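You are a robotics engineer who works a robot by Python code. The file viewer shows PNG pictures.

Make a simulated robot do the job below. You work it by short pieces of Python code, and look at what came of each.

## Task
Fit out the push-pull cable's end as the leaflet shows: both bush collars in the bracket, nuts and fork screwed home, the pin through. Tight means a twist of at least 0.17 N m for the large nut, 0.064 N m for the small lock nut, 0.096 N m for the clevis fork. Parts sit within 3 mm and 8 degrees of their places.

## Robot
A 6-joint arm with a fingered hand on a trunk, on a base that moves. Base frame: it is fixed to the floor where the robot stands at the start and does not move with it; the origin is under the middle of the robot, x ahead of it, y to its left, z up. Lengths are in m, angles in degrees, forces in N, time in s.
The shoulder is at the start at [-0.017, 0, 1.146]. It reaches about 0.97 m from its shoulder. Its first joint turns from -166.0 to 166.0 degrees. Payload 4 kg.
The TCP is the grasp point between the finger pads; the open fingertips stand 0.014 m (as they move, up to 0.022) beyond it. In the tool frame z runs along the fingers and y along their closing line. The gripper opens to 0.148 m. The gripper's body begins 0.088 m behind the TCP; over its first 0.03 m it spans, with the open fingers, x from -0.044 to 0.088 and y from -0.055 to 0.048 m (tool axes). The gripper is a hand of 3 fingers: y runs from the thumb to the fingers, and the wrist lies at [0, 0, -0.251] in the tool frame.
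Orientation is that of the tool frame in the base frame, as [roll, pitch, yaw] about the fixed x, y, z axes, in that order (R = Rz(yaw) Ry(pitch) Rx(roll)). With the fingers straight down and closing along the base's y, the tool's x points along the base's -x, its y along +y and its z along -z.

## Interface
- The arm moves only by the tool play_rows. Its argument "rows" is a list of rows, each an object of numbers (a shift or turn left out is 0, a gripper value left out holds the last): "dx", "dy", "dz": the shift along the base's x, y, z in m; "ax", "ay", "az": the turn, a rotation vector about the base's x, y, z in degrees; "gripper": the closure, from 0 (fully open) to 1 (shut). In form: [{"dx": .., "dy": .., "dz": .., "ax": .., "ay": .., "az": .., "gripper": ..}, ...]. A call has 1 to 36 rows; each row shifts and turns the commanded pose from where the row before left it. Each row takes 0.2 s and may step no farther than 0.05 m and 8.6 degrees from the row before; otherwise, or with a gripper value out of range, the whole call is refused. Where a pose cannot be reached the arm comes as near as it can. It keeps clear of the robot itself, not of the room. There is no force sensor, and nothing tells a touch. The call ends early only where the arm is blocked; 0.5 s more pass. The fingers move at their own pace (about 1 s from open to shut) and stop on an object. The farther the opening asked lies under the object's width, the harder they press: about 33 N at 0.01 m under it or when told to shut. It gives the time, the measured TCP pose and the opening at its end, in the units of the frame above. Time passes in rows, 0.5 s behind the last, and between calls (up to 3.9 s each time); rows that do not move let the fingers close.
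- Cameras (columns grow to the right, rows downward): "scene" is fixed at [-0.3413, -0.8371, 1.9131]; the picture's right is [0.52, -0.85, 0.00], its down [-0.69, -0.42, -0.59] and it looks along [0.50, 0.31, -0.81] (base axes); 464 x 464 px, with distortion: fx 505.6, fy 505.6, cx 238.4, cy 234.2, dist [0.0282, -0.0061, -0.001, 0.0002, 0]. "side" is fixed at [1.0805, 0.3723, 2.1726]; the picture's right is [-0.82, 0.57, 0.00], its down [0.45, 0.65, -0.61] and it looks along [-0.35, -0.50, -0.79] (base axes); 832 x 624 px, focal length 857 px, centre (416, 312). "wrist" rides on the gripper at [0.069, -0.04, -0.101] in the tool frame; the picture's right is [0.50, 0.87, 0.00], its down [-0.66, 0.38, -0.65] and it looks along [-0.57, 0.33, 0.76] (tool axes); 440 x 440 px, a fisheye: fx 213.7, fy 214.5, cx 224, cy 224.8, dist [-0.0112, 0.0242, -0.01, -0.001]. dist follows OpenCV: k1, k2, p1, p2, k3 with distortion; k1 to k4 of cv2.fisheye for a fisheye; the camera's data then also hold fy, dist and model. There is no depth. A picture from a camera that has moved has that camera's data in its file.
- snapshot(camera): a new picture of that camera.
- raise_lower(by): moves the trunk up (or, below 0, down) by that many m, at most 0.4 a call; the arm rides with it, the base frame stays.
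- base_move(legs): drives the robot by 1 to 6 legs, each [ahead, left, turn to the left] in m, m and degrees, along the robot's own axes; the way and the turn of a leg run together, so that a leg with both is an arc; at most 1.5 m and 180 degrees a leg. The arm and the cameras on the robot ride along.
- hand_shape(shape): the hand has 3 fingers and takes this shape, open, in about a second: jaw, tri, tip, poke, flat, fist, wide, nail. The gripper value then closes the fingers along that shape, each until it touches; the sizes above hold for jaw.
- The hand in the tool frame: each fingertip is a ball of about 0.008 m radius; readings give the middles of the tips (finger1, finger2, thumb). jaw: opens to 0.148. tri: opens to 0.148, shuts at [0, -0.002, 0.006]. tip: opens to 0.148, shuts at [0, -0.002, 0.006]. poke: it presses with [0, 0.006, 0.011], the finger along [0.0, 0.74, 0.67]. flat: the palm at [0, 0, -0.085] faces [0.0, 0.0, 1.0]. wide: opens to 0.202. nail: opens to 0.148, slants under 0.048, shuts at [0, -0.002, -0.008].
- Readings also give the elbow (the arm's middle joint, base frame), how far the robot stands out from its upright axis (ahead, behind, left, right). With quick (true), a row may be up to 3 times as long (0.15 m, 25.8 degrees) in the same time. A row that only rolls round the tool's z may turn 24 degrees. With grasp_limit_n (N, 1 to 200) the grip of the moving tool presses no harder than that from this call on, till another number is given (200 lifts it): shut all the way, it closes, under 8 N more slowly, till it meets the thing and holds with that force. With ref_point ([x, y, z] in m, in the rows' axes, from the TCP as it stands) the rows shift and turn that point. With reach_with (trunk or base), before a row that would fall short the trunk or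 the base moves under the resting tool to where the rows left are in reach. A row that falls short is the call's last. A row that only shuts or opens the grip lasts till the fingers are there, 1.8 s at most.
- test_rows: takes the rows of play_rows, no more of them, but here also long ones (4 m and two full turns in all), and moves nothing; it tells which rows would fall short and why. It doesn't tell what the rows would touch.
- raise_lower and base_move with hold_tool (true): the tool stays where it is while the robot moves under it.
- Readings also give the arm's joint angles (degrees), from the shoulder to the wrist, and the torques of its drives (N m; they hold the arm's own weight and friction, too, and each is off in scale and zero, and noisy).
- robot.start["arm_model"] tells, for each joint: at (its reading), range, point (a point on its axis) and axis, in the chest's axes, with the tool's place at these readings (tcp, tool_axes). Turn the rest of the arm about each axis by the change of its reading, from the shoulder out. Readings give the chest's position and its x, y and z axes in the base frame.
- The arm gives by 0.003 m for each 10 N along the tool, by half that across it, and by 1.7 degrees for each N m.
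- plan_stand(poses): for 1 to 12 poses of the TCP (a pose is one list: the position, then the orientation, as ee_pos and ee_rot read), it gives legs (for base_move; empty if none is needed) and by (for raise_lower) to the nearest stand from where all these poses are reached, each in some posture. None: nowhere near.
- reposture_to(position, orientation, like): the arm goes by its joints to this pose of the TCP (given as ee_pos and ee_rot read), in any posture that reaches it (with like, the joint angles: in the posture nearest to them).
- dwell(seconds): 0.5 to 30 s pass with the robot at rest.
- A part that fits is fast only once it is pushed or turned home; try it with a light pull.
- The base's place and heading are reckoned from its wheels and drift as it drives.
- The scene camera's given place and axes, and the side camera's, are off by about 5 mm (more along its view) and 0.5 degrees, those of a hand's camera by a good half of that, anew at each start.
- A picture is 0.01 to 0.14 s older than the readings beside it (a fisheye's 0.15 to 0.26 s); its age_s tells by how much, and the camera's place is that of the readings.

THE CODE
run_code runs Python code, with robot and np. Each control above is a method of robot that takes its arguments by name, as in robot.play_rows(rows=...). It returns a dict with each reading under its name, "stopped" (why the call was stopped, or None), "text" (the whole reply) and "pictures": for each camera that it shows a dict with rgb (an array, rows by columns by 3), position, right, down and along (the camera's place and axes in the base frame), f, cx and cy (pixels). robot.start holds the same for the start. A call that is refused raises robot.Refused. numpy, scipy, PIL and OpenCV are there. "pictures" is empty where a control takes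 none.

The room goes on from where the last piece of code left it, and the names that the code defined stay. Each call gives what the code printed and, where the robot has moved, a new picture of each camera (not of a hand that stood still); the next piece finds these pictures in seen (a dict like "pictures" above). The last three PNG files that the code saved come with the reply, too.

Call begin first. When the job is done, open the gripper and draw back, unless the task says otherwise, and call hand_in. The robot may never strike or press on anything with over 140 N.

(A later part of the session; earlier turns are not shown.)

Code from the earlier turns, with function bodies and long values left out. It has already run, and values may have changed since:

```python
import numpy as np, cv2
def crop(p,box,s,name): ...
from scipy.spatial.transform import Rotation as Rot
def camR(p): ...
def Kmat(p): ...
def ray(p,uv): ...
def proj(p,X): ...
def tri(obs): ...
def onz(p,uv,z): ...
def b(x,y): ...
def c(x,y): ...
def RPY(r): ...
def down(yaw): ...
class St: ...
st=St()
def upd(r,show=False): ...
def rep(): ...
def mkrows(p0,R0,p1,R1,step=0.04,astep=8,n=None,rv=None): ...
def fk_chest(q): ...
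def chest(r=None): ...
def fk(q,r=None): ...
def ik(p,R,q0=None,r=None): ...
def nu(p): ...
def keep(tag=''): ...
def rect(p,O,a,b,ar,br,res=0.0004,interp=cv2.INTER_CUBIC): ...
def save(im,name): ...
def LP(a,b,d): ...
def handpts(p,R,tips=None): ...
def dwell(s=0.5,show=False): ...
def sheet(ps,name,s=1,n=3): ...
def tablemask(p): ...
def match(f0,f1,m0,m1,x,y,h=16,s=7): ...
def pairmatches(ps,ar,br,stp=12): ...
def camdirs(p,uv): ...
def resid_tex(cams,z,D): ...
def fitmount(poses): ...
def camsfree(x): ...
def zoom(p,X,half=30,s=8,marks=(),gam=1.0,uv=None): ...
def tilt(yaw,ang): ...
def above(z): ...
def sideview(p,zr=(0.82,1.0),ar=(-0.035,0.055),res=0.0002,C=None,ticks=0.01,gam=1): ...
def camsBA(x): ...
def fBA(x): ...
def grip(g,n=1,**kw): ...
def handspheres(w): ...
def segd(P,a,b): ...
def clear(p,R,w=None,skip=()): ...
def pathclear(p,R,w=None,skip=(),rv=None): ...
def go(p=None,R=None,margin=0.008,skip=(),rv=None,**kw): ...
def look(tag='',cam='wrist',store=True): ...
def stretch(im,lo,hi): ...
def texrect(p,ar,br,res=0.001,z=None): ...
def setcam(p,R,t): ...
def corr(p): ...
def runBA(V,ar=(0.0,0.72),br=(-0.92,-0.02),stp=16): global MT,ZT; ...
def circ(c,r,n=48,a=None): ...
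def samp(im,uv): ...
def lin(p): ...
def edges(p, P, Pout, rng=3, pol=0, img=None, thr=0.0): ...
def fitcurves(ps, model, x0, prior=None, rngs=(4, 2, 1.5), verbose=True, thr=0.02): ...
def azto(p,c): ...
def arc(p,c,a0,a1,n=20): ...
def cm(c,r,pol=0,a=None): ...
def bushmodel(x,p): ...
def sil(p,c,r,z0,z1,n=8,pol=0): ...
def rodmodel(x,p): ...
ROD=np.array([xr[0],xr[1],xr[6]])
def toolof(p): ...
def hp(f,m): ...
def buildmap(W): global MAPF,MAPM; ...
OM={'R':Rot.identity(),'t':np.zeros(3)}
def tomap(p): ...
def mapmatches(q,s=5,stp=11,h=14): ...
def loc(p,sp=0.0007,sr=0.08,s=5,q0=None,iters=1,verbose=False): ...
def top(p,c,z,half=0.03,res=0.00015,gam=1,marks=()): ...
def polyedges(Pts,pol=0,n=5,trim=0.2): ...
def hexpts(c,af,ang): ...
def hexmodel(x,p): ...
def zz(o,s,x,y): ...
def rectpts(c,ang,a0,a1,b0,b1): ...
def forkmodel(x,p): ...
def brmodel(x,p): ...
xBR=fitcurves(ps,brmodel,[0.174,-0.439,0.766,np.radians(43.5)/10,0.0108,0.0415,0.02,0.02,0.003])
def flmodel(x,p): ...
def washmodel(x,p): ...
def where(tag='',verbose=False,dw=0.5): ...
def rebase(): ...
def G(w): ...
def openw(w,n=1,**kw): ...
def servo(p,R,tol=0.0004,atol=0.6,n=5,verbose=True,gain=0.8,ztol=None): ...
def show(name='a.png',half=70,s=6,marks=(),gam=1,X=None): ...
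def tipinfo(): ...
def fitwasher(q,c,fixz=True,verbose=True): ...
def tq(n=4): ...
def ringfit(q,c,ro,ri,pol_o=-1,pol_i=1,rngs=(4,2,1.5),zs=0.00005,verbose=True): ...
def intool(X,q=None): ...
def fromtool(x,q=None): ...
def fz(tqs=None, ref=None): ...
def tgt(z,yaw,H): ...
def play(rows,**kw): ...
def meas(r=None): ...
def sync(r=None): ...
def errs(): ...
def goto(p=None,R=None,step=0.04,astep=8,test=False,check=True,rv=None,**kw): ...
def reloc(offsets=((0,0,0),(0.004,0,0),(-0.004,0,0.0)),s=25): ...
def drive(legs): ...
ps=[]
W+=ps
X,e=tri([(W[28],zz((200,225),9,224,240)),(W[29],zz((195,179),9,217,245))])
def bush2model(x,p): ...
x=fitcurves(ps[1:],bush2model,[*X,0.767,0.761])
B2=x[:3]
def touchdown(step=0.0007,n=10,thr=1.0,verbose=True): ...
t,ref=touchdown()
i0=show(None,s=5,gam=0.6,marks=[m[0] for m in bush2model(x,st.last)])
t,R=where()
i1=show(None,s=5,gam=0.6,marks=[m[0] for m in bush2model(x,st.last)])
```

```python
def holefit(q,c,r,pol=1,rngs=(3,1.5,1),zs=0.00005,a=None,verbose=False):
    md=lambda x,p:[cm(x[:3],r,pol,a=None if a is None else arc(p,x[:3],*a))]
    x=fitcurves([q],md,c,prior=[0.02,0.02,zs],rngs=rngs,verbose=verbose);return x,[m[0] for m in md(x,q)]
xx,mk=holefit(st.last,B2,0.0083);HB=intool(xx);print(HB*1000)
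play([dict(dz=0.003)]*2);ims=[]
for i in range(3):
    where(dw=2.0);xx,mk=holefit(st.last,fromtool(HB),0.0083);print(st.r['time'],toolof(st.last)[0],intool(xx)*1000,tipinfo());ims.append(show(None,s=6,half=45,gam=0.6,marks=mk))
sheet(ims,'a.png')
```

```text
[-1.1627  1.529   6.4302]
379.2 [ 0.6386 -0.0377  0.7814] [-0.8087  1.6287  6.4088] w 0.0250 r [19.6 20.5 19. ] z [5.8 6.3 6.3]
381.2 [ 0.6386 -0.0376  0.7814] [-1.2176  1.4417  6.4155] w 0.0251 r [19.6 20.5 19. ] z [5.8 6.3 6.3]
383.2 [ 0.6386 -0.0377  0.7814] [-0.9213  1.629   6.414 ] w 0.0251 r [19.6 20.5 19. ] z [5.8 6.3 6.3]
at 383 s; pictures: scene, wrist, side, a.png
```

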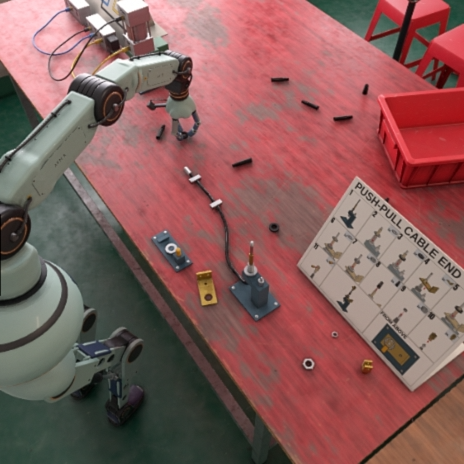

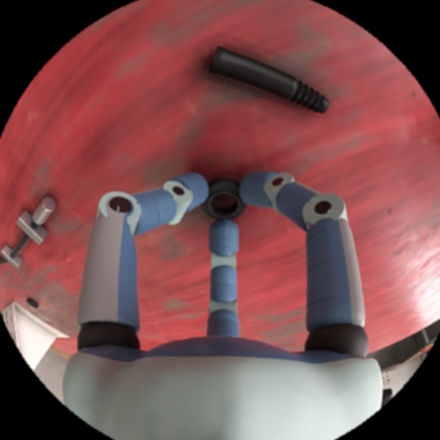

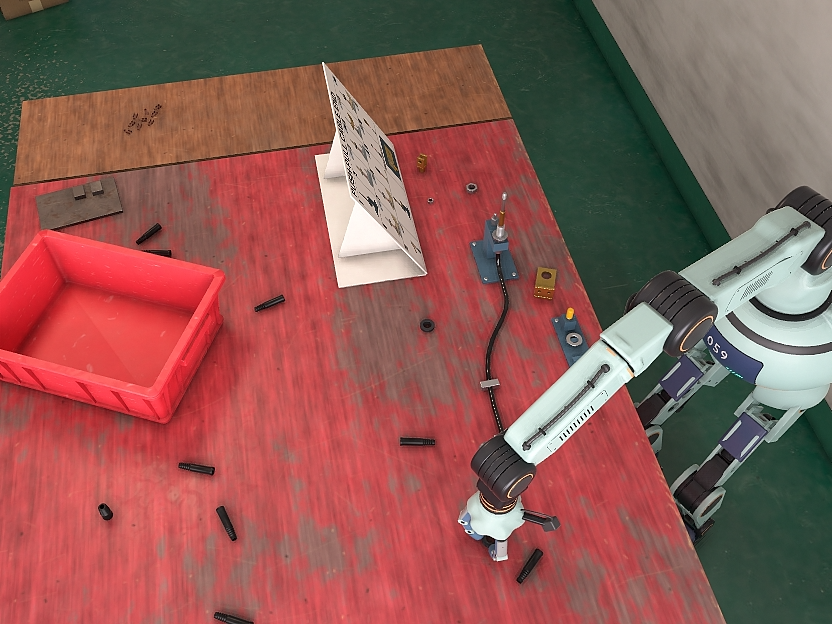

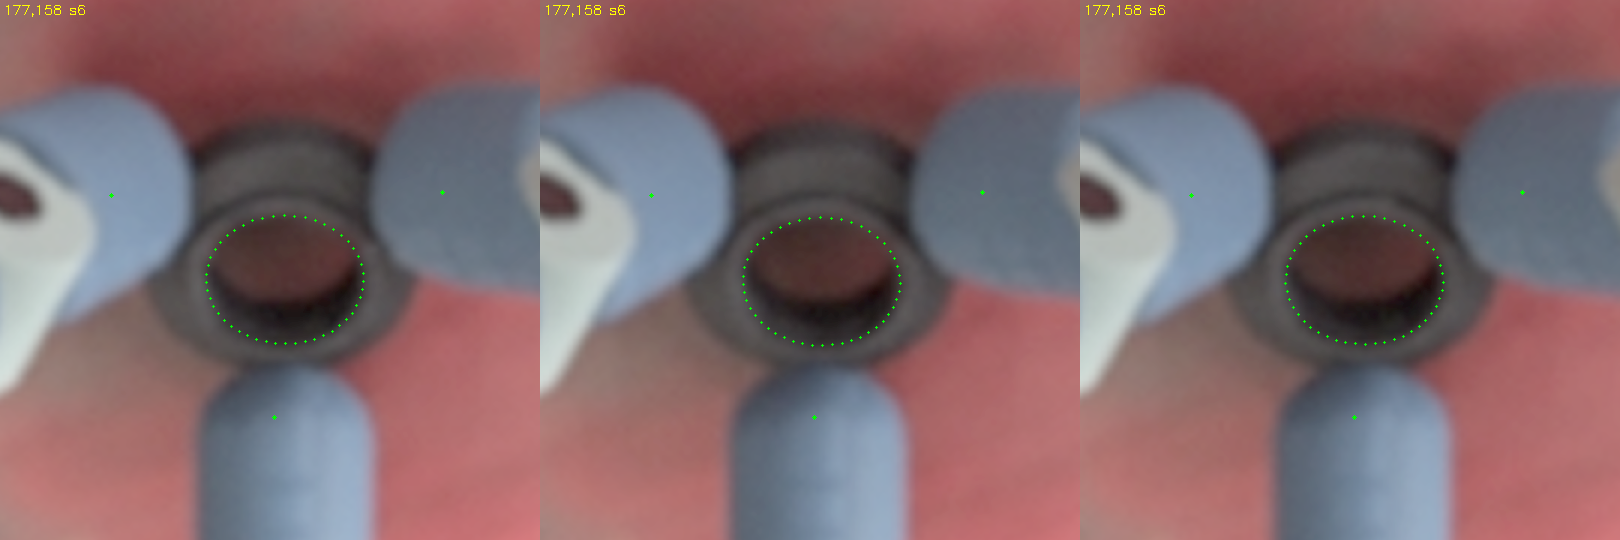

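```python
goto(st.p+[0,0,0.04],step=0.008)
go([0.55,-0.15,0.92],step=0.02);go([0.33,-0.42,1.02],step=0.02);go(above(1.02),step=0.02);where()
def bushin(x,p):
    c=x[:3];cf=c-[0,0,0.0026];cb=c-[0,0,0.0084]
    return [cm(c,0.0080,1,arc(p,c,70,290,20)),cm(cf,0.0150,1,arc(p,c,100,150,8)),cm(cf,0.0150,1,arc(p,c,-150,-100,8)),cm(cb,0.0150,1,arc(p,c,-25,25,8))]
x=fitcurves([st.last],bushin,fromtool(HB),prior=[0.02,0.02,0.001],rngs=(3,1.5,1));print(intool(x)*1000,tipinfo())
show('a.png',s=10,half=45,gam=0.6,marks=[m[0] for m in bushin(x,st.last)])
```

```text
fit [ 0.2479 -0.5199  1.0157] med 0.23 n 39
[-0.3     0.7825  5.4202] w 0.0248 r [19.5 20.2 19.9] z [5.9 4.7 5.9]
at 393 s; pictures: scene, wrist, side, a.png
```

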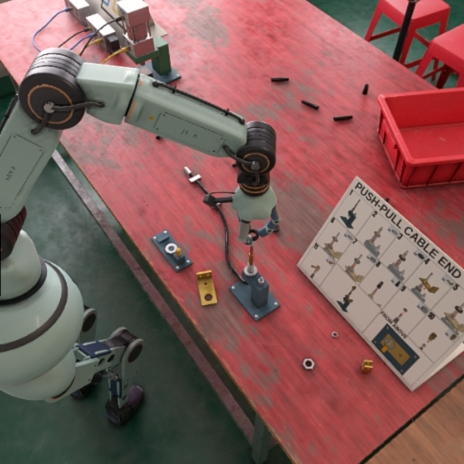

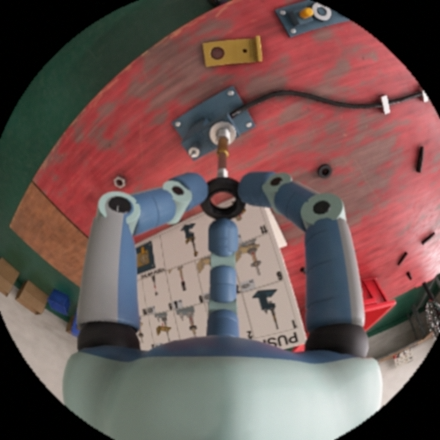

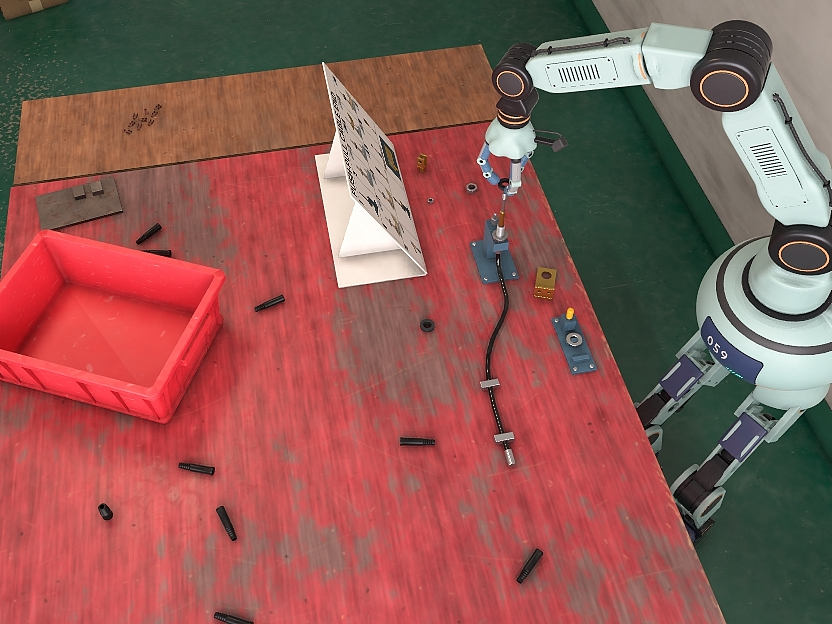

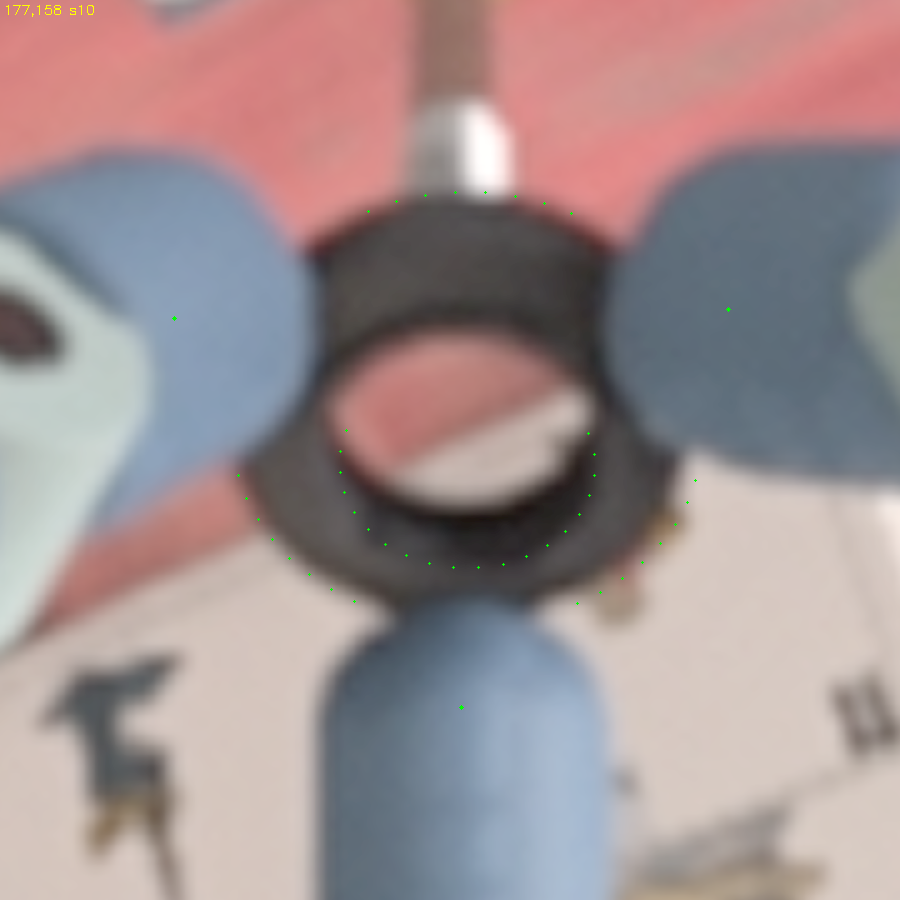

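```python
HB=np.array([-0.0002,0.0003,0.007])
t,R=toolof(st.last);st.p=t
goto(tgt(1.012,96.7,HB),check=False);goto(tgt(0.97,96.7,HB),step=0.01,check=False);where();ims=[show(None,s=7,half=40,gam=0.6)]
goto(tgt(0.915,96.7,HB),step=0.01,check=False);servo(tgt(0.914,96.7,HB),96.7,n=4,tol=0.0003,ztol=0.002);ims.append(show(None,s=7,half=40,gam=0.6))
sheet(ims,'a.png',n=2);print(tipinfo())
```

```text
servo [0.59 0.33 1.13] [-0.07 -0.17  0.03] 444
 servo [-0.18 -0.27  0.01] [-0.04 -0.14  0.03] 444
 servo [0.19 1.03 0.13] [-0.04 -0.14  0.04] 450
 servo [-0.23 -0.37 -1.  ] [-0.01 -0.14  0.03] 445
w 0.0234 r [19.5 20.2 19. ] z [5.9 6.  6.1]
at 401 s; pictures: scene, wrist, side, a.png
```

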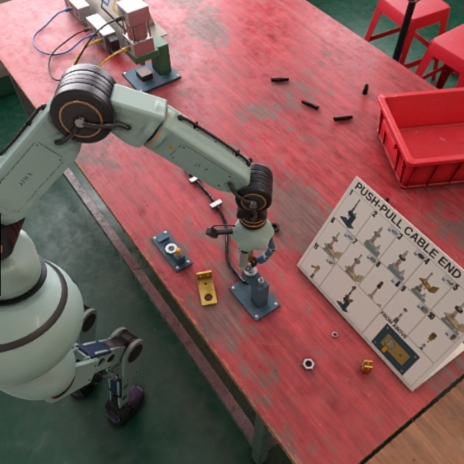

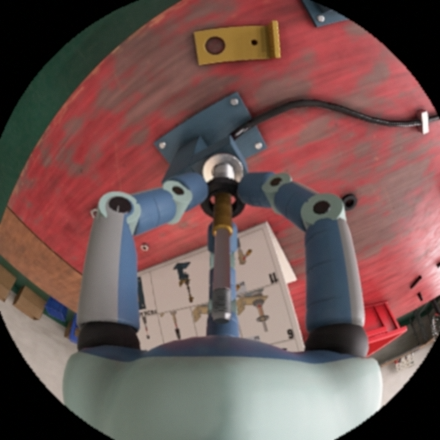

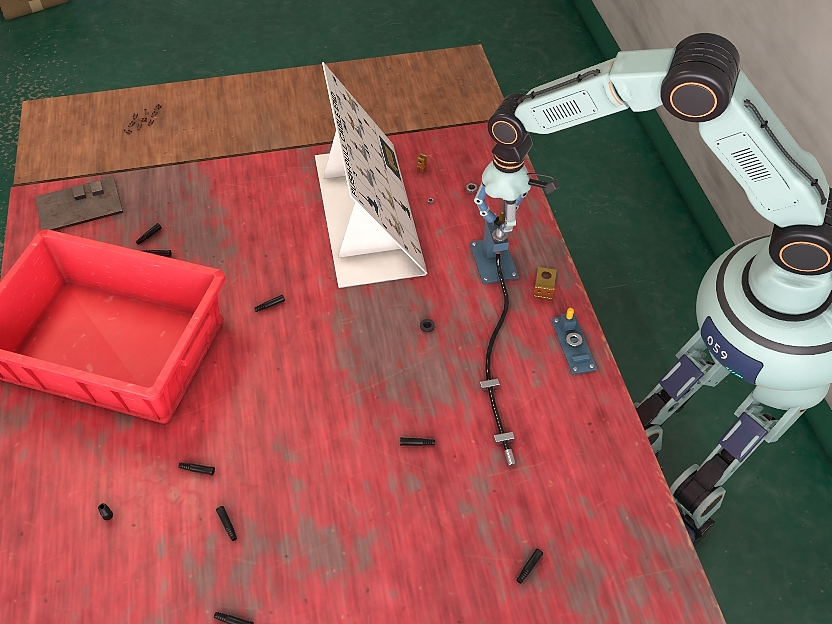

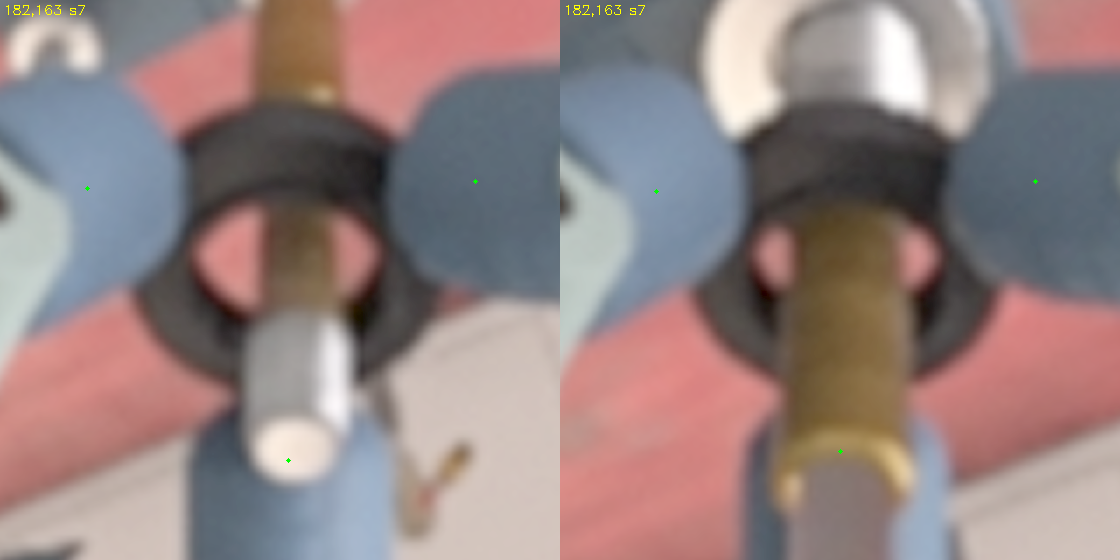

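```python
def descend(z,step=0.001,thr=2.5,H=None,ref=None,center=True,every=1):
    ref=tq(3) if ref is None else ref;e=np.zeros(2)
    while st.p[2]>z+1e-6:
        play([dict(dz=-min(step,st.p[2]-z),dx=-e[0],dy=-e[1])]);t,R=where();F=fz(tq(2),ref)
        off=(fromtool(H)-ROD)[:2] if H is not None else np.zeros(2)
        print(round(st.p[2],4),t.round(4),(off*1000).round(2),F.round(2),tipinfo())
        e=off*0.5 if center and np.linalg.norm(off)>0.0005 else np.zeros(2)
        if F[2]>thr: return False,ref
    return True,ref
ok,ref=descend(0.896,0.0015,H=HB);print(ok)
show('a.png',s=8,half=50,gam=0.6)
```

```text
0.9125 [ 0.2461 -0.5207  0.9138] [0.   0.19] [-0.45  0.02  2.61 -0.   -0.01 -0.  ] w 0.0069 r [10.9 12.  11. ] z [6.  6.2 6.4]
False
at 404 s; pictures: scene, wrist, side, a.png
```

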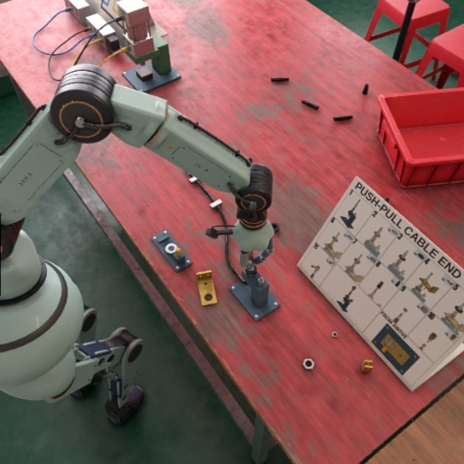

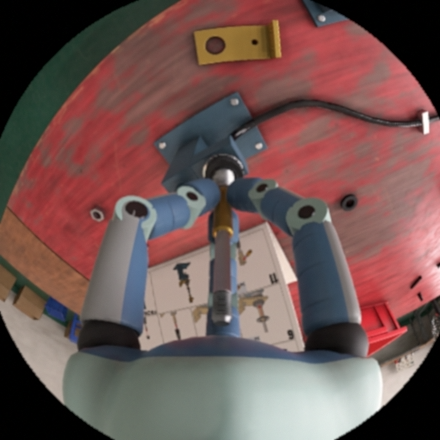

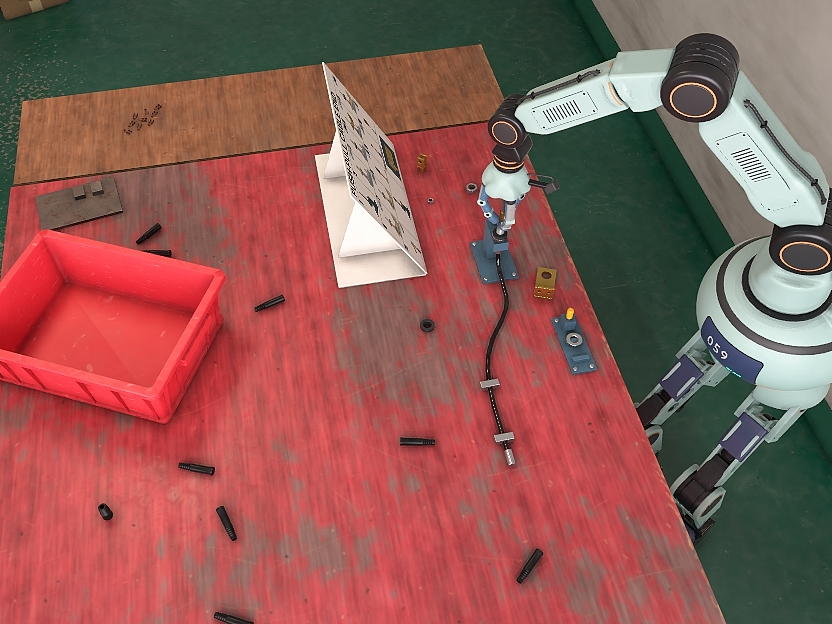

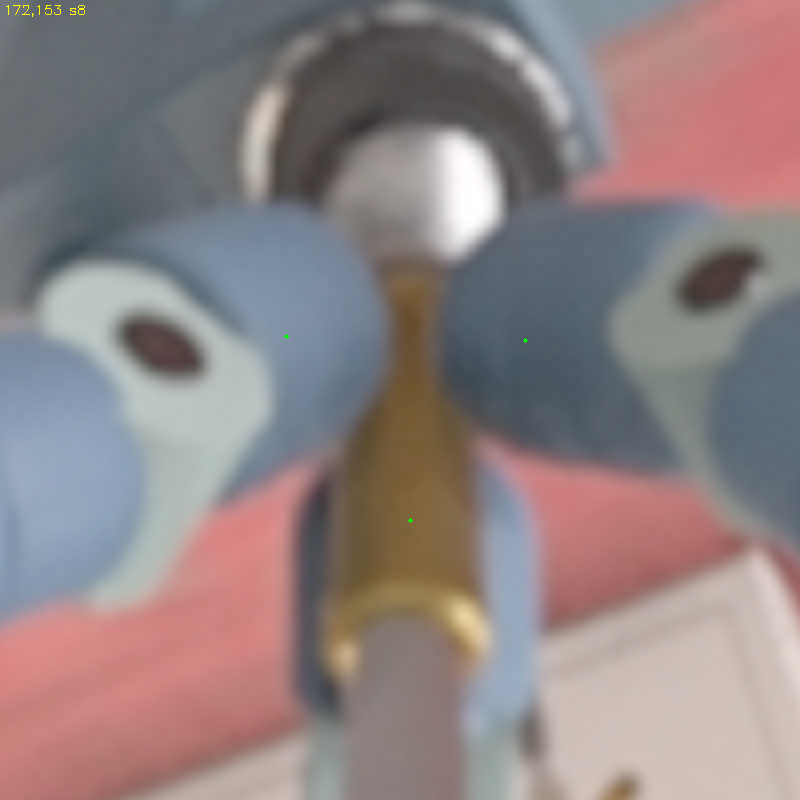

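```python
openw(0.08,1);dwell(0.5);ims=[];ps=[]
goto(above(0.905));where();ps.append(st.last)
goto(above(0.93),20);where();ps.append(st.last)
goto(above(0.96));goto(above(0.96),tilt(20,30));goto(above(0.94));where();ps.append(st.last)
goto(above(0.96));goto(above(0.96),20);goto(above(1.02))
sheet([zoom(p,above(0.872),45,6,[circ(above(0.865),0.0162),circ(above(0.871),0.015),circ(above(0.8735),0.0103)],gam=0.6) for p in ps],'a.png')
save(sideview(ps[2],zr=(0.84,0.92),res=0.00012,gam=0.6,ar=(-0.04,0.04)),'b.png')
def pegmodel(x,p): return [cm([x[0],x[1],x[2]],x[3],-1,arc(p,x[:3],-140,140,20))]+sil(p,x[:3],x[4],x[2]+0.004,x[2]+0.009,4)
pp=[p for p in W if p['tag'] in('cal',)]+ps[:1]
xp=fitcurves(pp,pegmodel,[0.2295,-0.5595,0.871,0.006,0.0025],rngs=(3,1.5,1))
sheet([zoom(p,xp[:3],20,9,[m[0] for m in pegmodel(xp,p)]) for p in pp[:7]+pp[-1:]],'c.png',n=4)
print(np.linalg.norm(xp[:2]-ROD[:2]),np.degrees(np.arctan2(xp[1]-ROD[1],xp[0]-ROD[0])))
```

```text
fit [ 0.23   -0.5598  0.8728  0.0071  0.0025] med 0.26 n 251
0.042138458947458386 -112.88647381886919
at 415 s; pictures: scene, wrist, side, a.png, b.png, c.png
```

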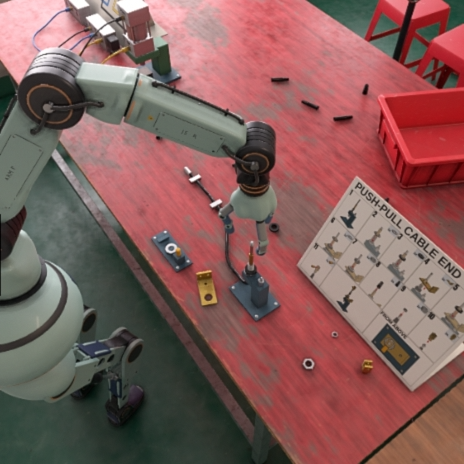

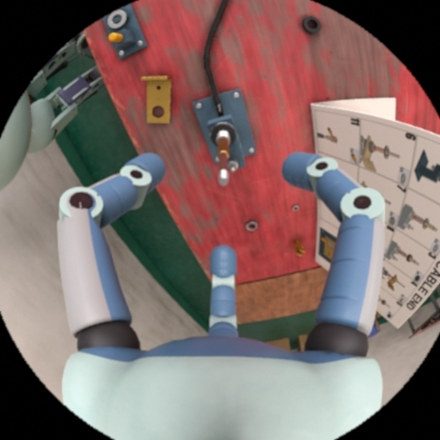

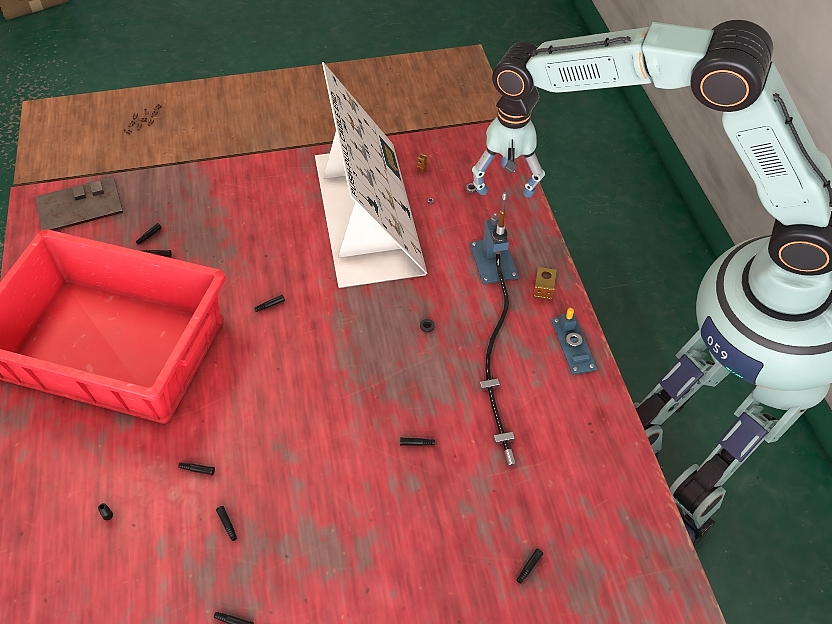

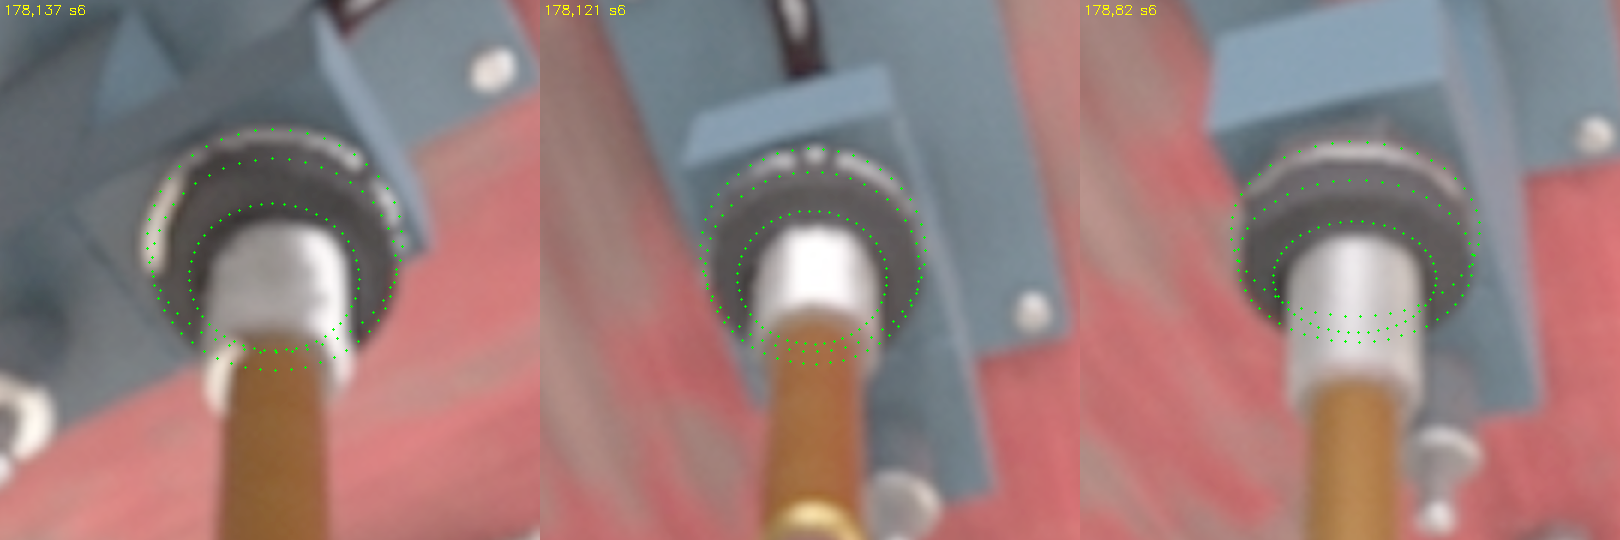

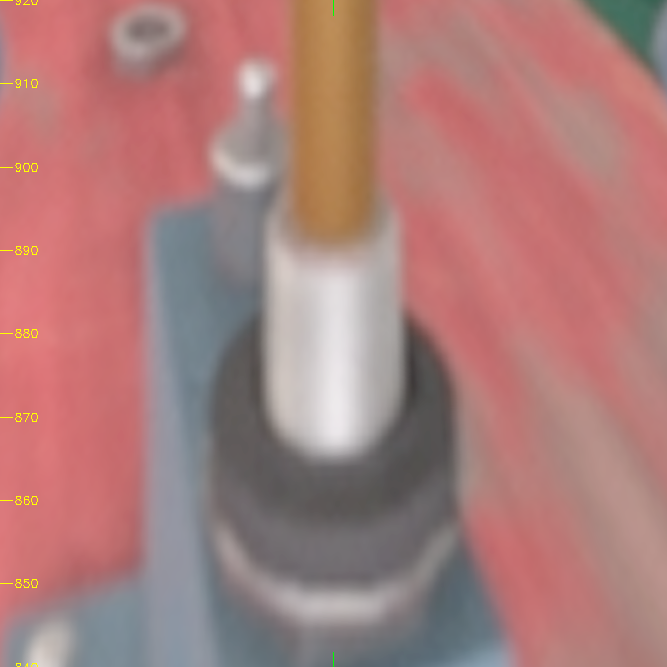

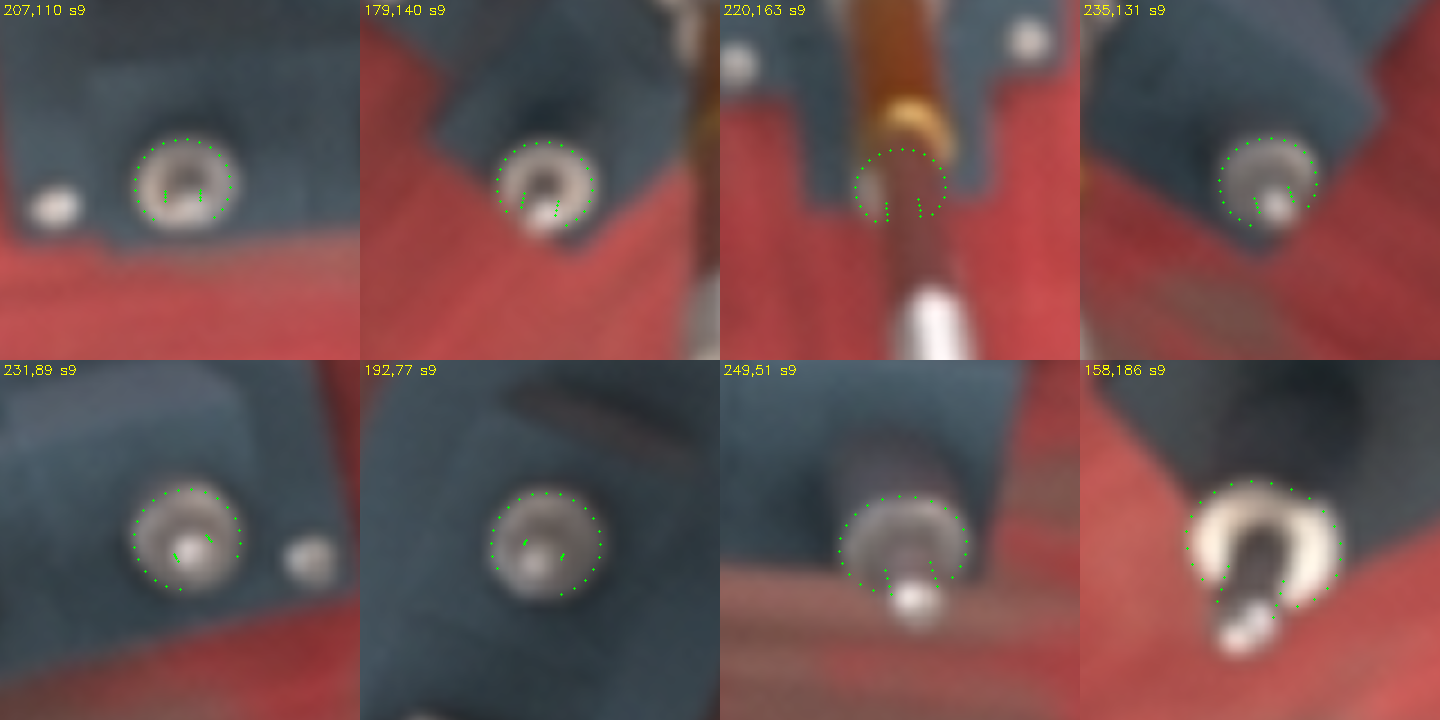

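```python
PEG=xp[:3].copy();ABR=np.degrees(xBR[3]*10);aB=np.array([np.cos(xBR[3]*10),np.sin(xBR[3]*10),0])
PG=np.array([xBR[0],xBR[1],0.789])+aB*(0.0595-0.0028)
yb=ABR-90
go([0.23,-0.39,1.02],yb);openw(0.032,1);dwell(0.5)
go([PG[0],PG[1],0.83]);servo([PG[0],PG[1],0.83],yb,n=3)
def brpts(c,ang,R=None):
    a=np.array([np.cos(ang),np.sin(ang),0]);b=np.array([-a[1],a[0],0]);z=np.array([0,0,1.])
    Rm=np.c_[a,b,z] if R is None else R.as_matrix()
    def seg(p,q,n=10): return np.linspace(p,q,n)
    L=[circ([0,0,0],0.0107,24),circ([0.042,0,0],0.003,10),seg([-.0203,-.02,0],[.057,-.02,0]),seg([-.0203,.02,0],[.057,.02,0]),seg([-.0203,-.02,0],[-.0203,.02,0]),
       seg([.057,-.02,.0291],[.057,.02,.0291]),seg([.062,-.02,.0291],[.062,.02,.0291]),seg([.062,-.02,-.005],[.062,-.02,.0291]),seg([.062,.02,-.005],[.062,.02,.0291])]
    return [np.array(c)+l@Rm.T for l in L]
i0=show(None,half=90,s=4,marks=brpts(xBR[:3],xBR[3]*10),X=PG)
goto(PG,step=0.008);servo(PG,yb,n=4)
i1=show(None,half=90,s=4,marks=brpts(xBR[:3],xBR[3]*10),X=PG)
sheet([i0,i1],'a.png',n=2)
```

```text
servo [-0.3  -1.43 -1.81] [-0.1  -0.05  0.04] 111
 servo [-0.42  0.86  0.17] [-0.09  0.01  0.05] 102
 servo [ 0.15 -0.02  0.07] [-0.1   0.02  0.04] 102
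 servo [ 0.92  0.58 -0.32] [-0.12 -0.01  0.07] 52
 servo [0.11 0.09 0.71] [-0.09 -0.02  0.02] 47
 servo [0.11 0.11 0.7 ] [-0.1  -0.02  0.03] 48
 servo [ 0.06  0.09 -0.34] [-0.11 -0.05  0.04] 51
at 429 s; pictures: scene, wrist, side, a.png
```

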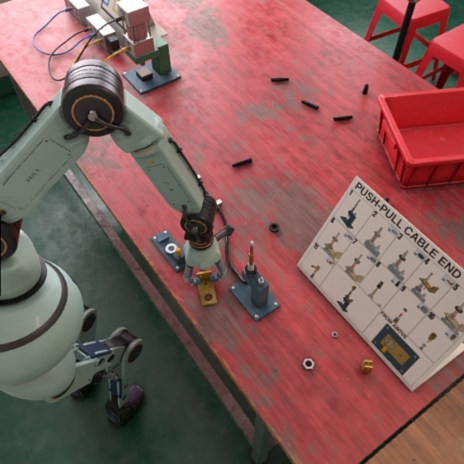

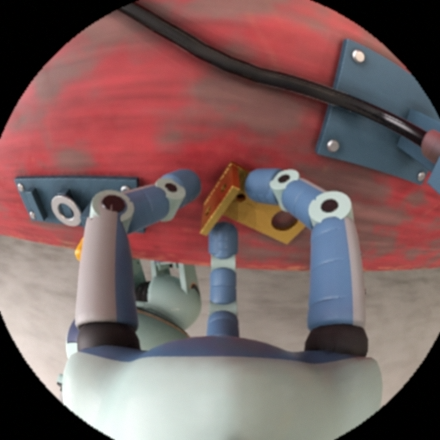

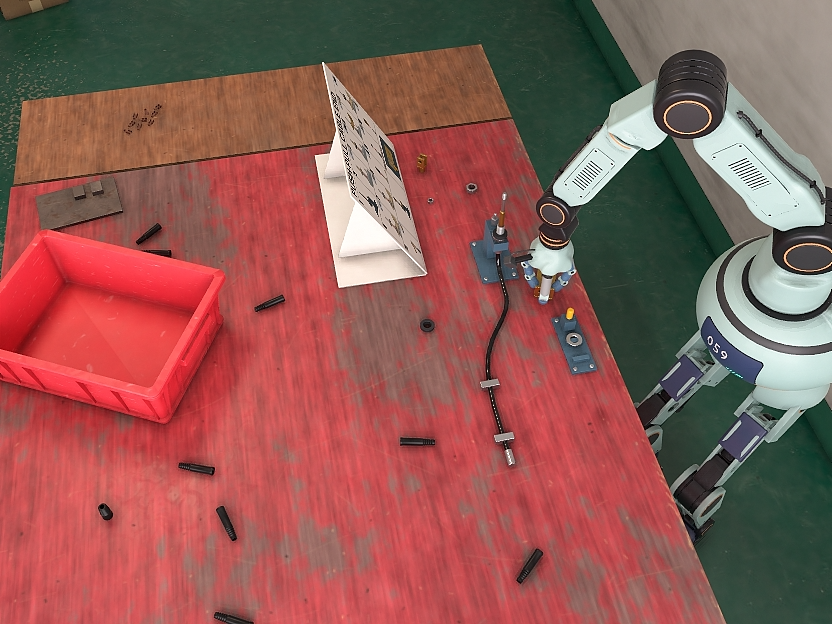

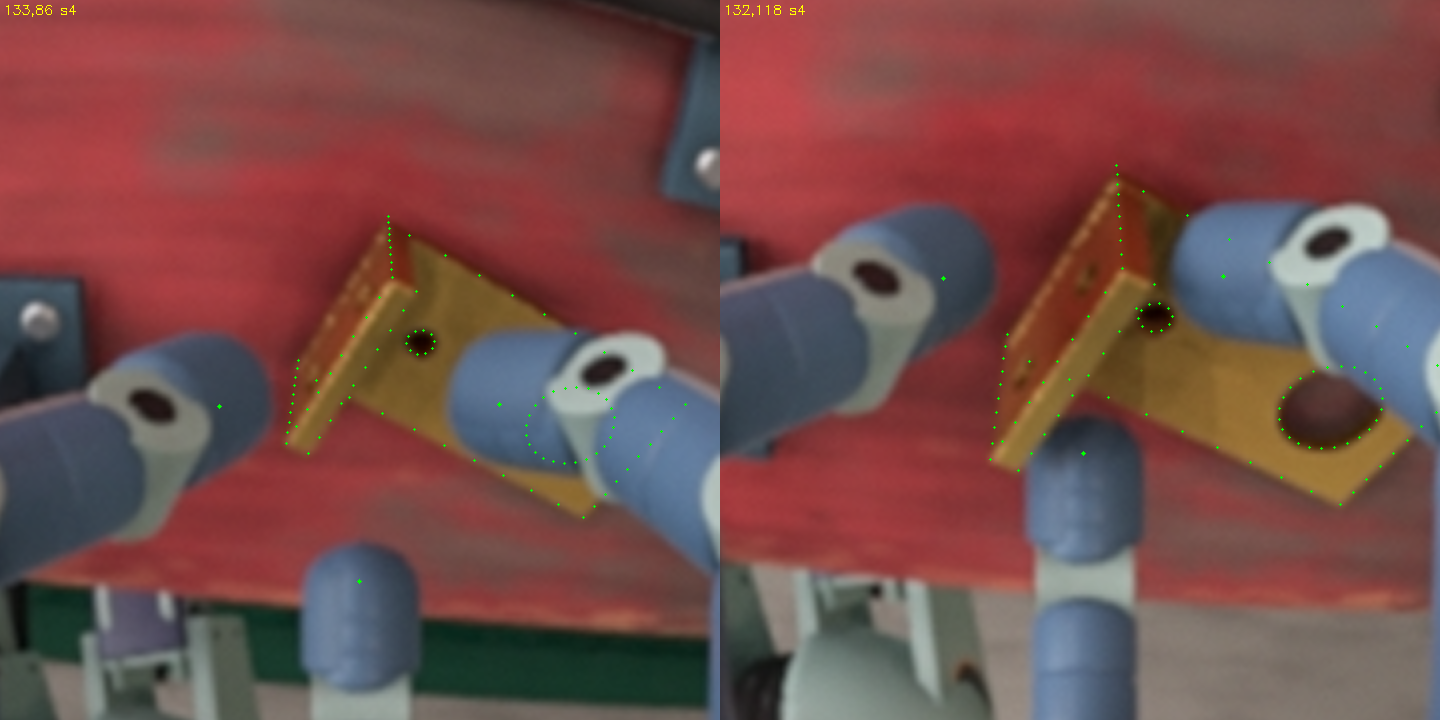

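```python
ref=tq(3)
grip(1.0,grasp_limit_n=6);dwell(0.5);print(tipinfo());where();ims=[show(None,half=70,s=4,marks=brpts(xBR[:3],xBR[3]*10),X=PG-aB*0.02)]
grip(1.0,grasp_limit_n=25);dwell(1.0);print(tipinfo(),fz(tq(2),ref).round(2));where();ims.append(show(None,half=70,s=4,marks=brpts(xBR[:3],xBR[3]*10),X=PG-aB*0.02))
t,R=toolof(st.last);BRc=intool(xBR[:3]);BRR=R.inv()*Rot.from_rotvec([0,0,xBR[3]*10])
def brmarks():
    t,R=toolof(st.last);return brpts(t+R.apply(BRc),0,R*BRR)
play([dict(dz=0.0025)]*4)
for i in range(4):
    where(dw=1.5);print(tipinfo(),fz(tq(2),ref).round(2));ims.append(show(None,half=70,s=4,marks=brmarks(),X=fromtool([0,0.02,0])))
sheet(ims,'a.png',n=3)
```

```text
w 0.0030 r [ 8.2  7.7 12.2] z [5.5 6.2 5.9]
w 0.0036 r [ 7.3  5.4 11.1] z [5.3 5.  6.2] [ 0.43  0.11 -1.48  0.04 -0.03  0.04]
w 0.0042 r [ 7.3  5.4 11. ] z [5.3 5.  4.7] [ 0.06  0.46 -1.03 -0.06 -0.08  0.03]
w 0.0042 r [ 7.3  5.4 11. ] z [5.3 4.4 4.7] [-0.25  0.73 -1.1  -0.15 -0.12  0.01]
w 0.0037 r [ 7.3  5.2 11. ] z [5.3 6.8 4.7] [-0.07  0.64 -1.   -0.14 -0.06  0.03]
w 0.0037 r [ 8.1  5.4 11. ] z [4.6 4.2 4.7] [-0.16  0.74 -1.27 -0.13 -0.14  0.02]
at 444 s; pictures: scene, wrist, side, a.png
```

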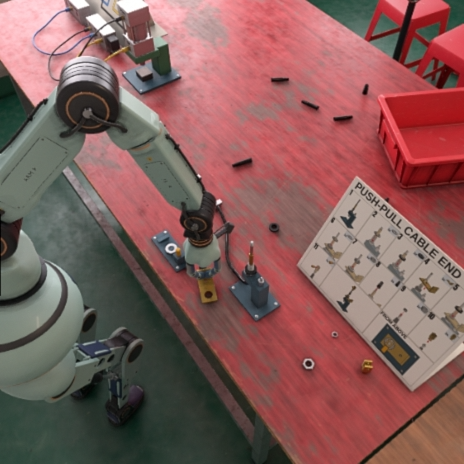

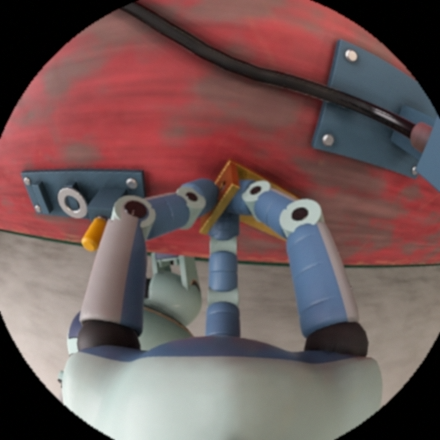

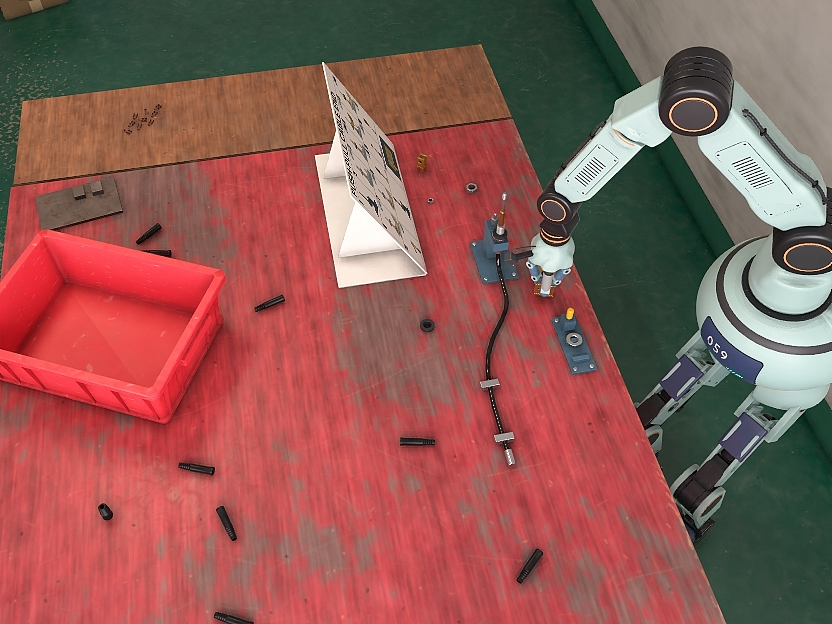

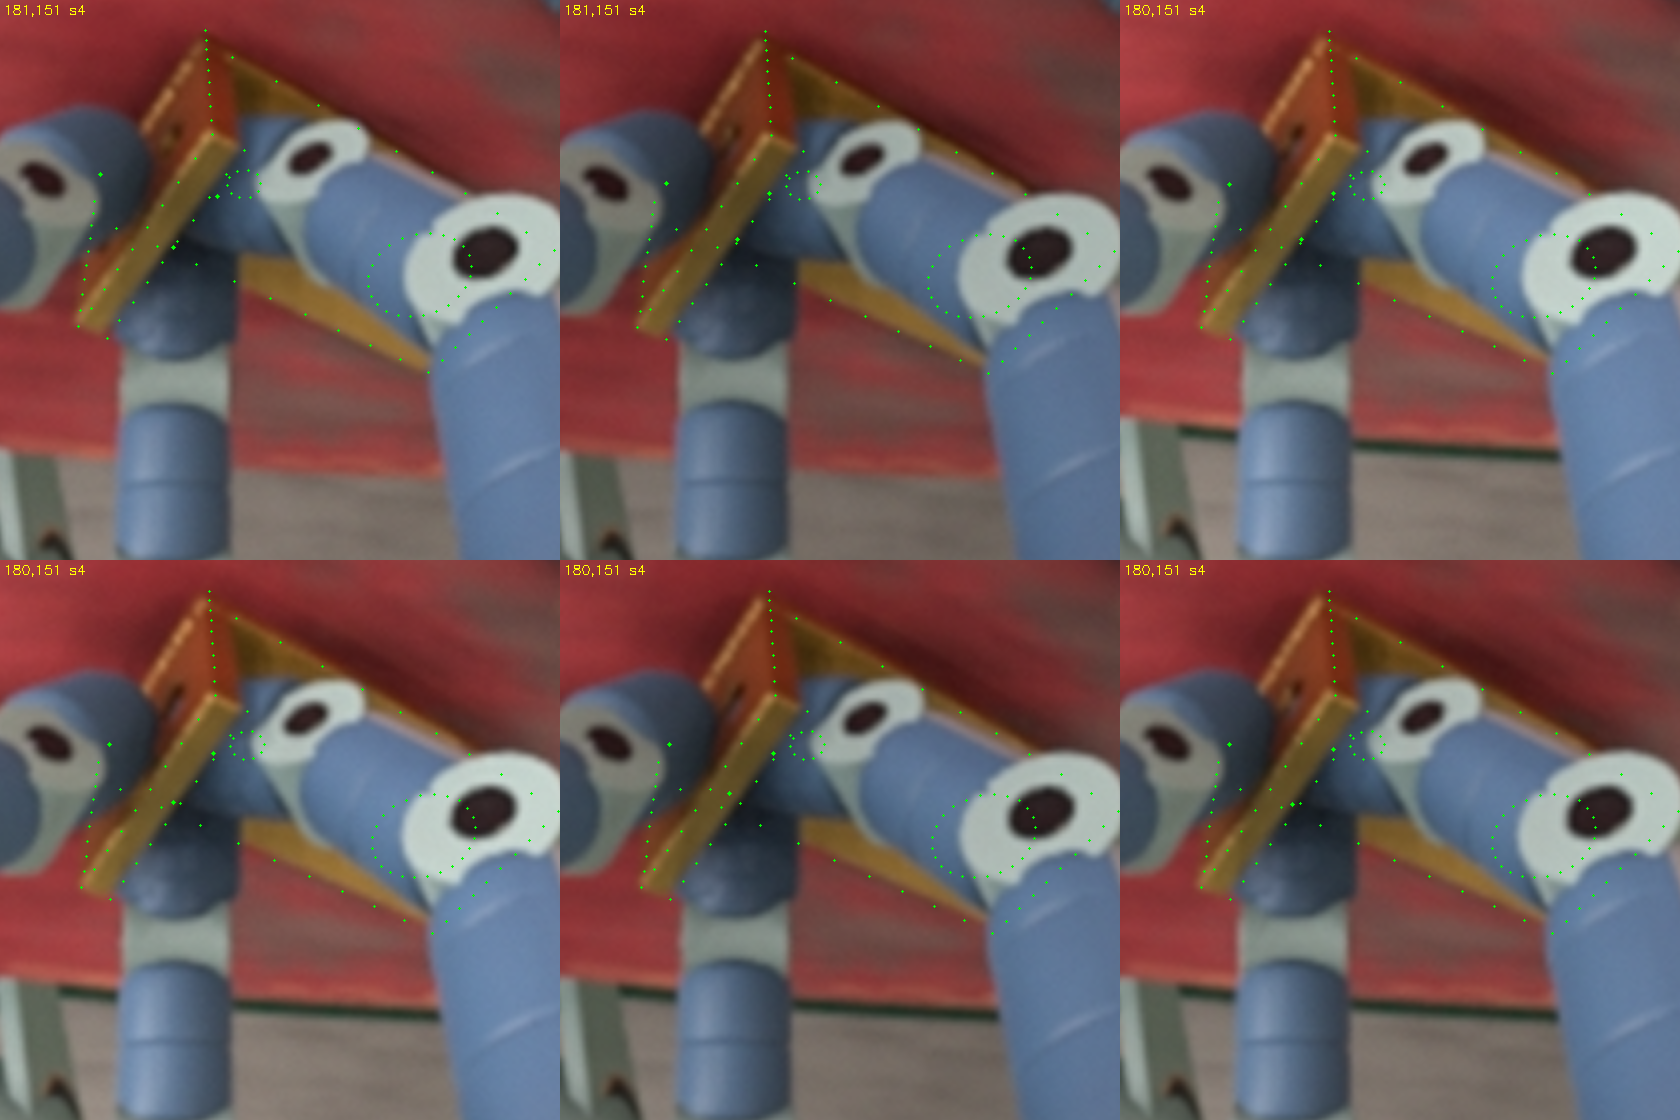

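```python
def seg(p,q,n=10): return np.linspace(p,q,n)
BE=[(seg([.03,-.02,0],[.052,-.02,0]),[0,-1,0]),(seg([-.012,.02,0],[.022,.02,0],14),[0,1,0]),(seg([.062,-.018,.0291],[.062,.018,.0291],14),[1,0,0]),(seg([.057,-.012,.0291],[.057,.018,.0291],14),[-1,0,0]),
    (seg([.058,-.02,.0291],[.061,-.02,.0291],4),[0,-1,0]),(seg([.058,.02,.0291],[.061,.02,.0291],4),[0,1,0])]
def brfit(q,c0,R0,prior=(0.002,0.002,0.001,0.004,0.004,0.004),E=None):
    E=BE if E is None else E
    t,R=toolof(q)
    def pose(x): return c0+x[:3],Rot.from_rotvec(x[3:]*10)*R0
    def md(x,p):
        c,Rb=pose(x);piv=np.array([0.0595,0,0.017]);o=[]
        org=c+R0.apply(piv)-Rb.apply(piv)
        for P,nr in E: o.append((t+R.apply(org+Rb.apply(P)),t+R.apply(org+Rb.apply(P+np.array(nr)*0.0005)),-1))
        return o
    x=fitcurves([q],md,np.zeros(6),prior=prior,rngs=(3,1.5,1),verbose=False)
    c,Rb=pose(x);piv=np.array([0.0595,0,0.017]);org=c+R0.apply(piv)-Rb.apply(piv)
    print('hole',(org*1000).round(2),'peg',((org+Rb.apply([.042,0,0]))*1000).round(2),'rot(tool xyz)',np.degrees(x[3:]*10).round(2))
    return org,Rb,[m[0] for m in md(x,q)]
print((BRc*1000).round(2))
c1,R1,mk=brfit(st.last,BRc,BRR)
go(st.p+[0,0,0.05],step=0.01,skip=('table',));where();c1,R1,mk=brfit(st.last,BRc,BRR)
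i0=show(None,half=60,s=6,marks=mk,X=fromtool([0,0.02,0]))
go([0.235,-0.385,1.03],step=0.02);where();c1,R1,mk=brfit(st.last,BRc,BRR)
i1=show(None,half=60,s=6,marks=mk,X=fromtool([0,0.02,0]))
sheet([i0,i1],'a.png',n=2)
```

```text
[ 1.   56.9  22.78]
hole [ 2.62 54.7  22.4 ] peg [ 2.22 12.71 21.73] rot(tool xyz) [ 1.02  0.02 -0.48]
hole [ 2.87 54.53 22.81] peg [ 2.29 12.54 21.91] rot(tool xyz) [ 1.35 -0.   -0.74]
hole [ 3.94 55.27 22.39] peg [ 2.62 13.29 22.25] rot(tool xyz) [ 0.31  0.1  -1.74]
at 449 s; pictures: scene, wrist, side, a.png
```

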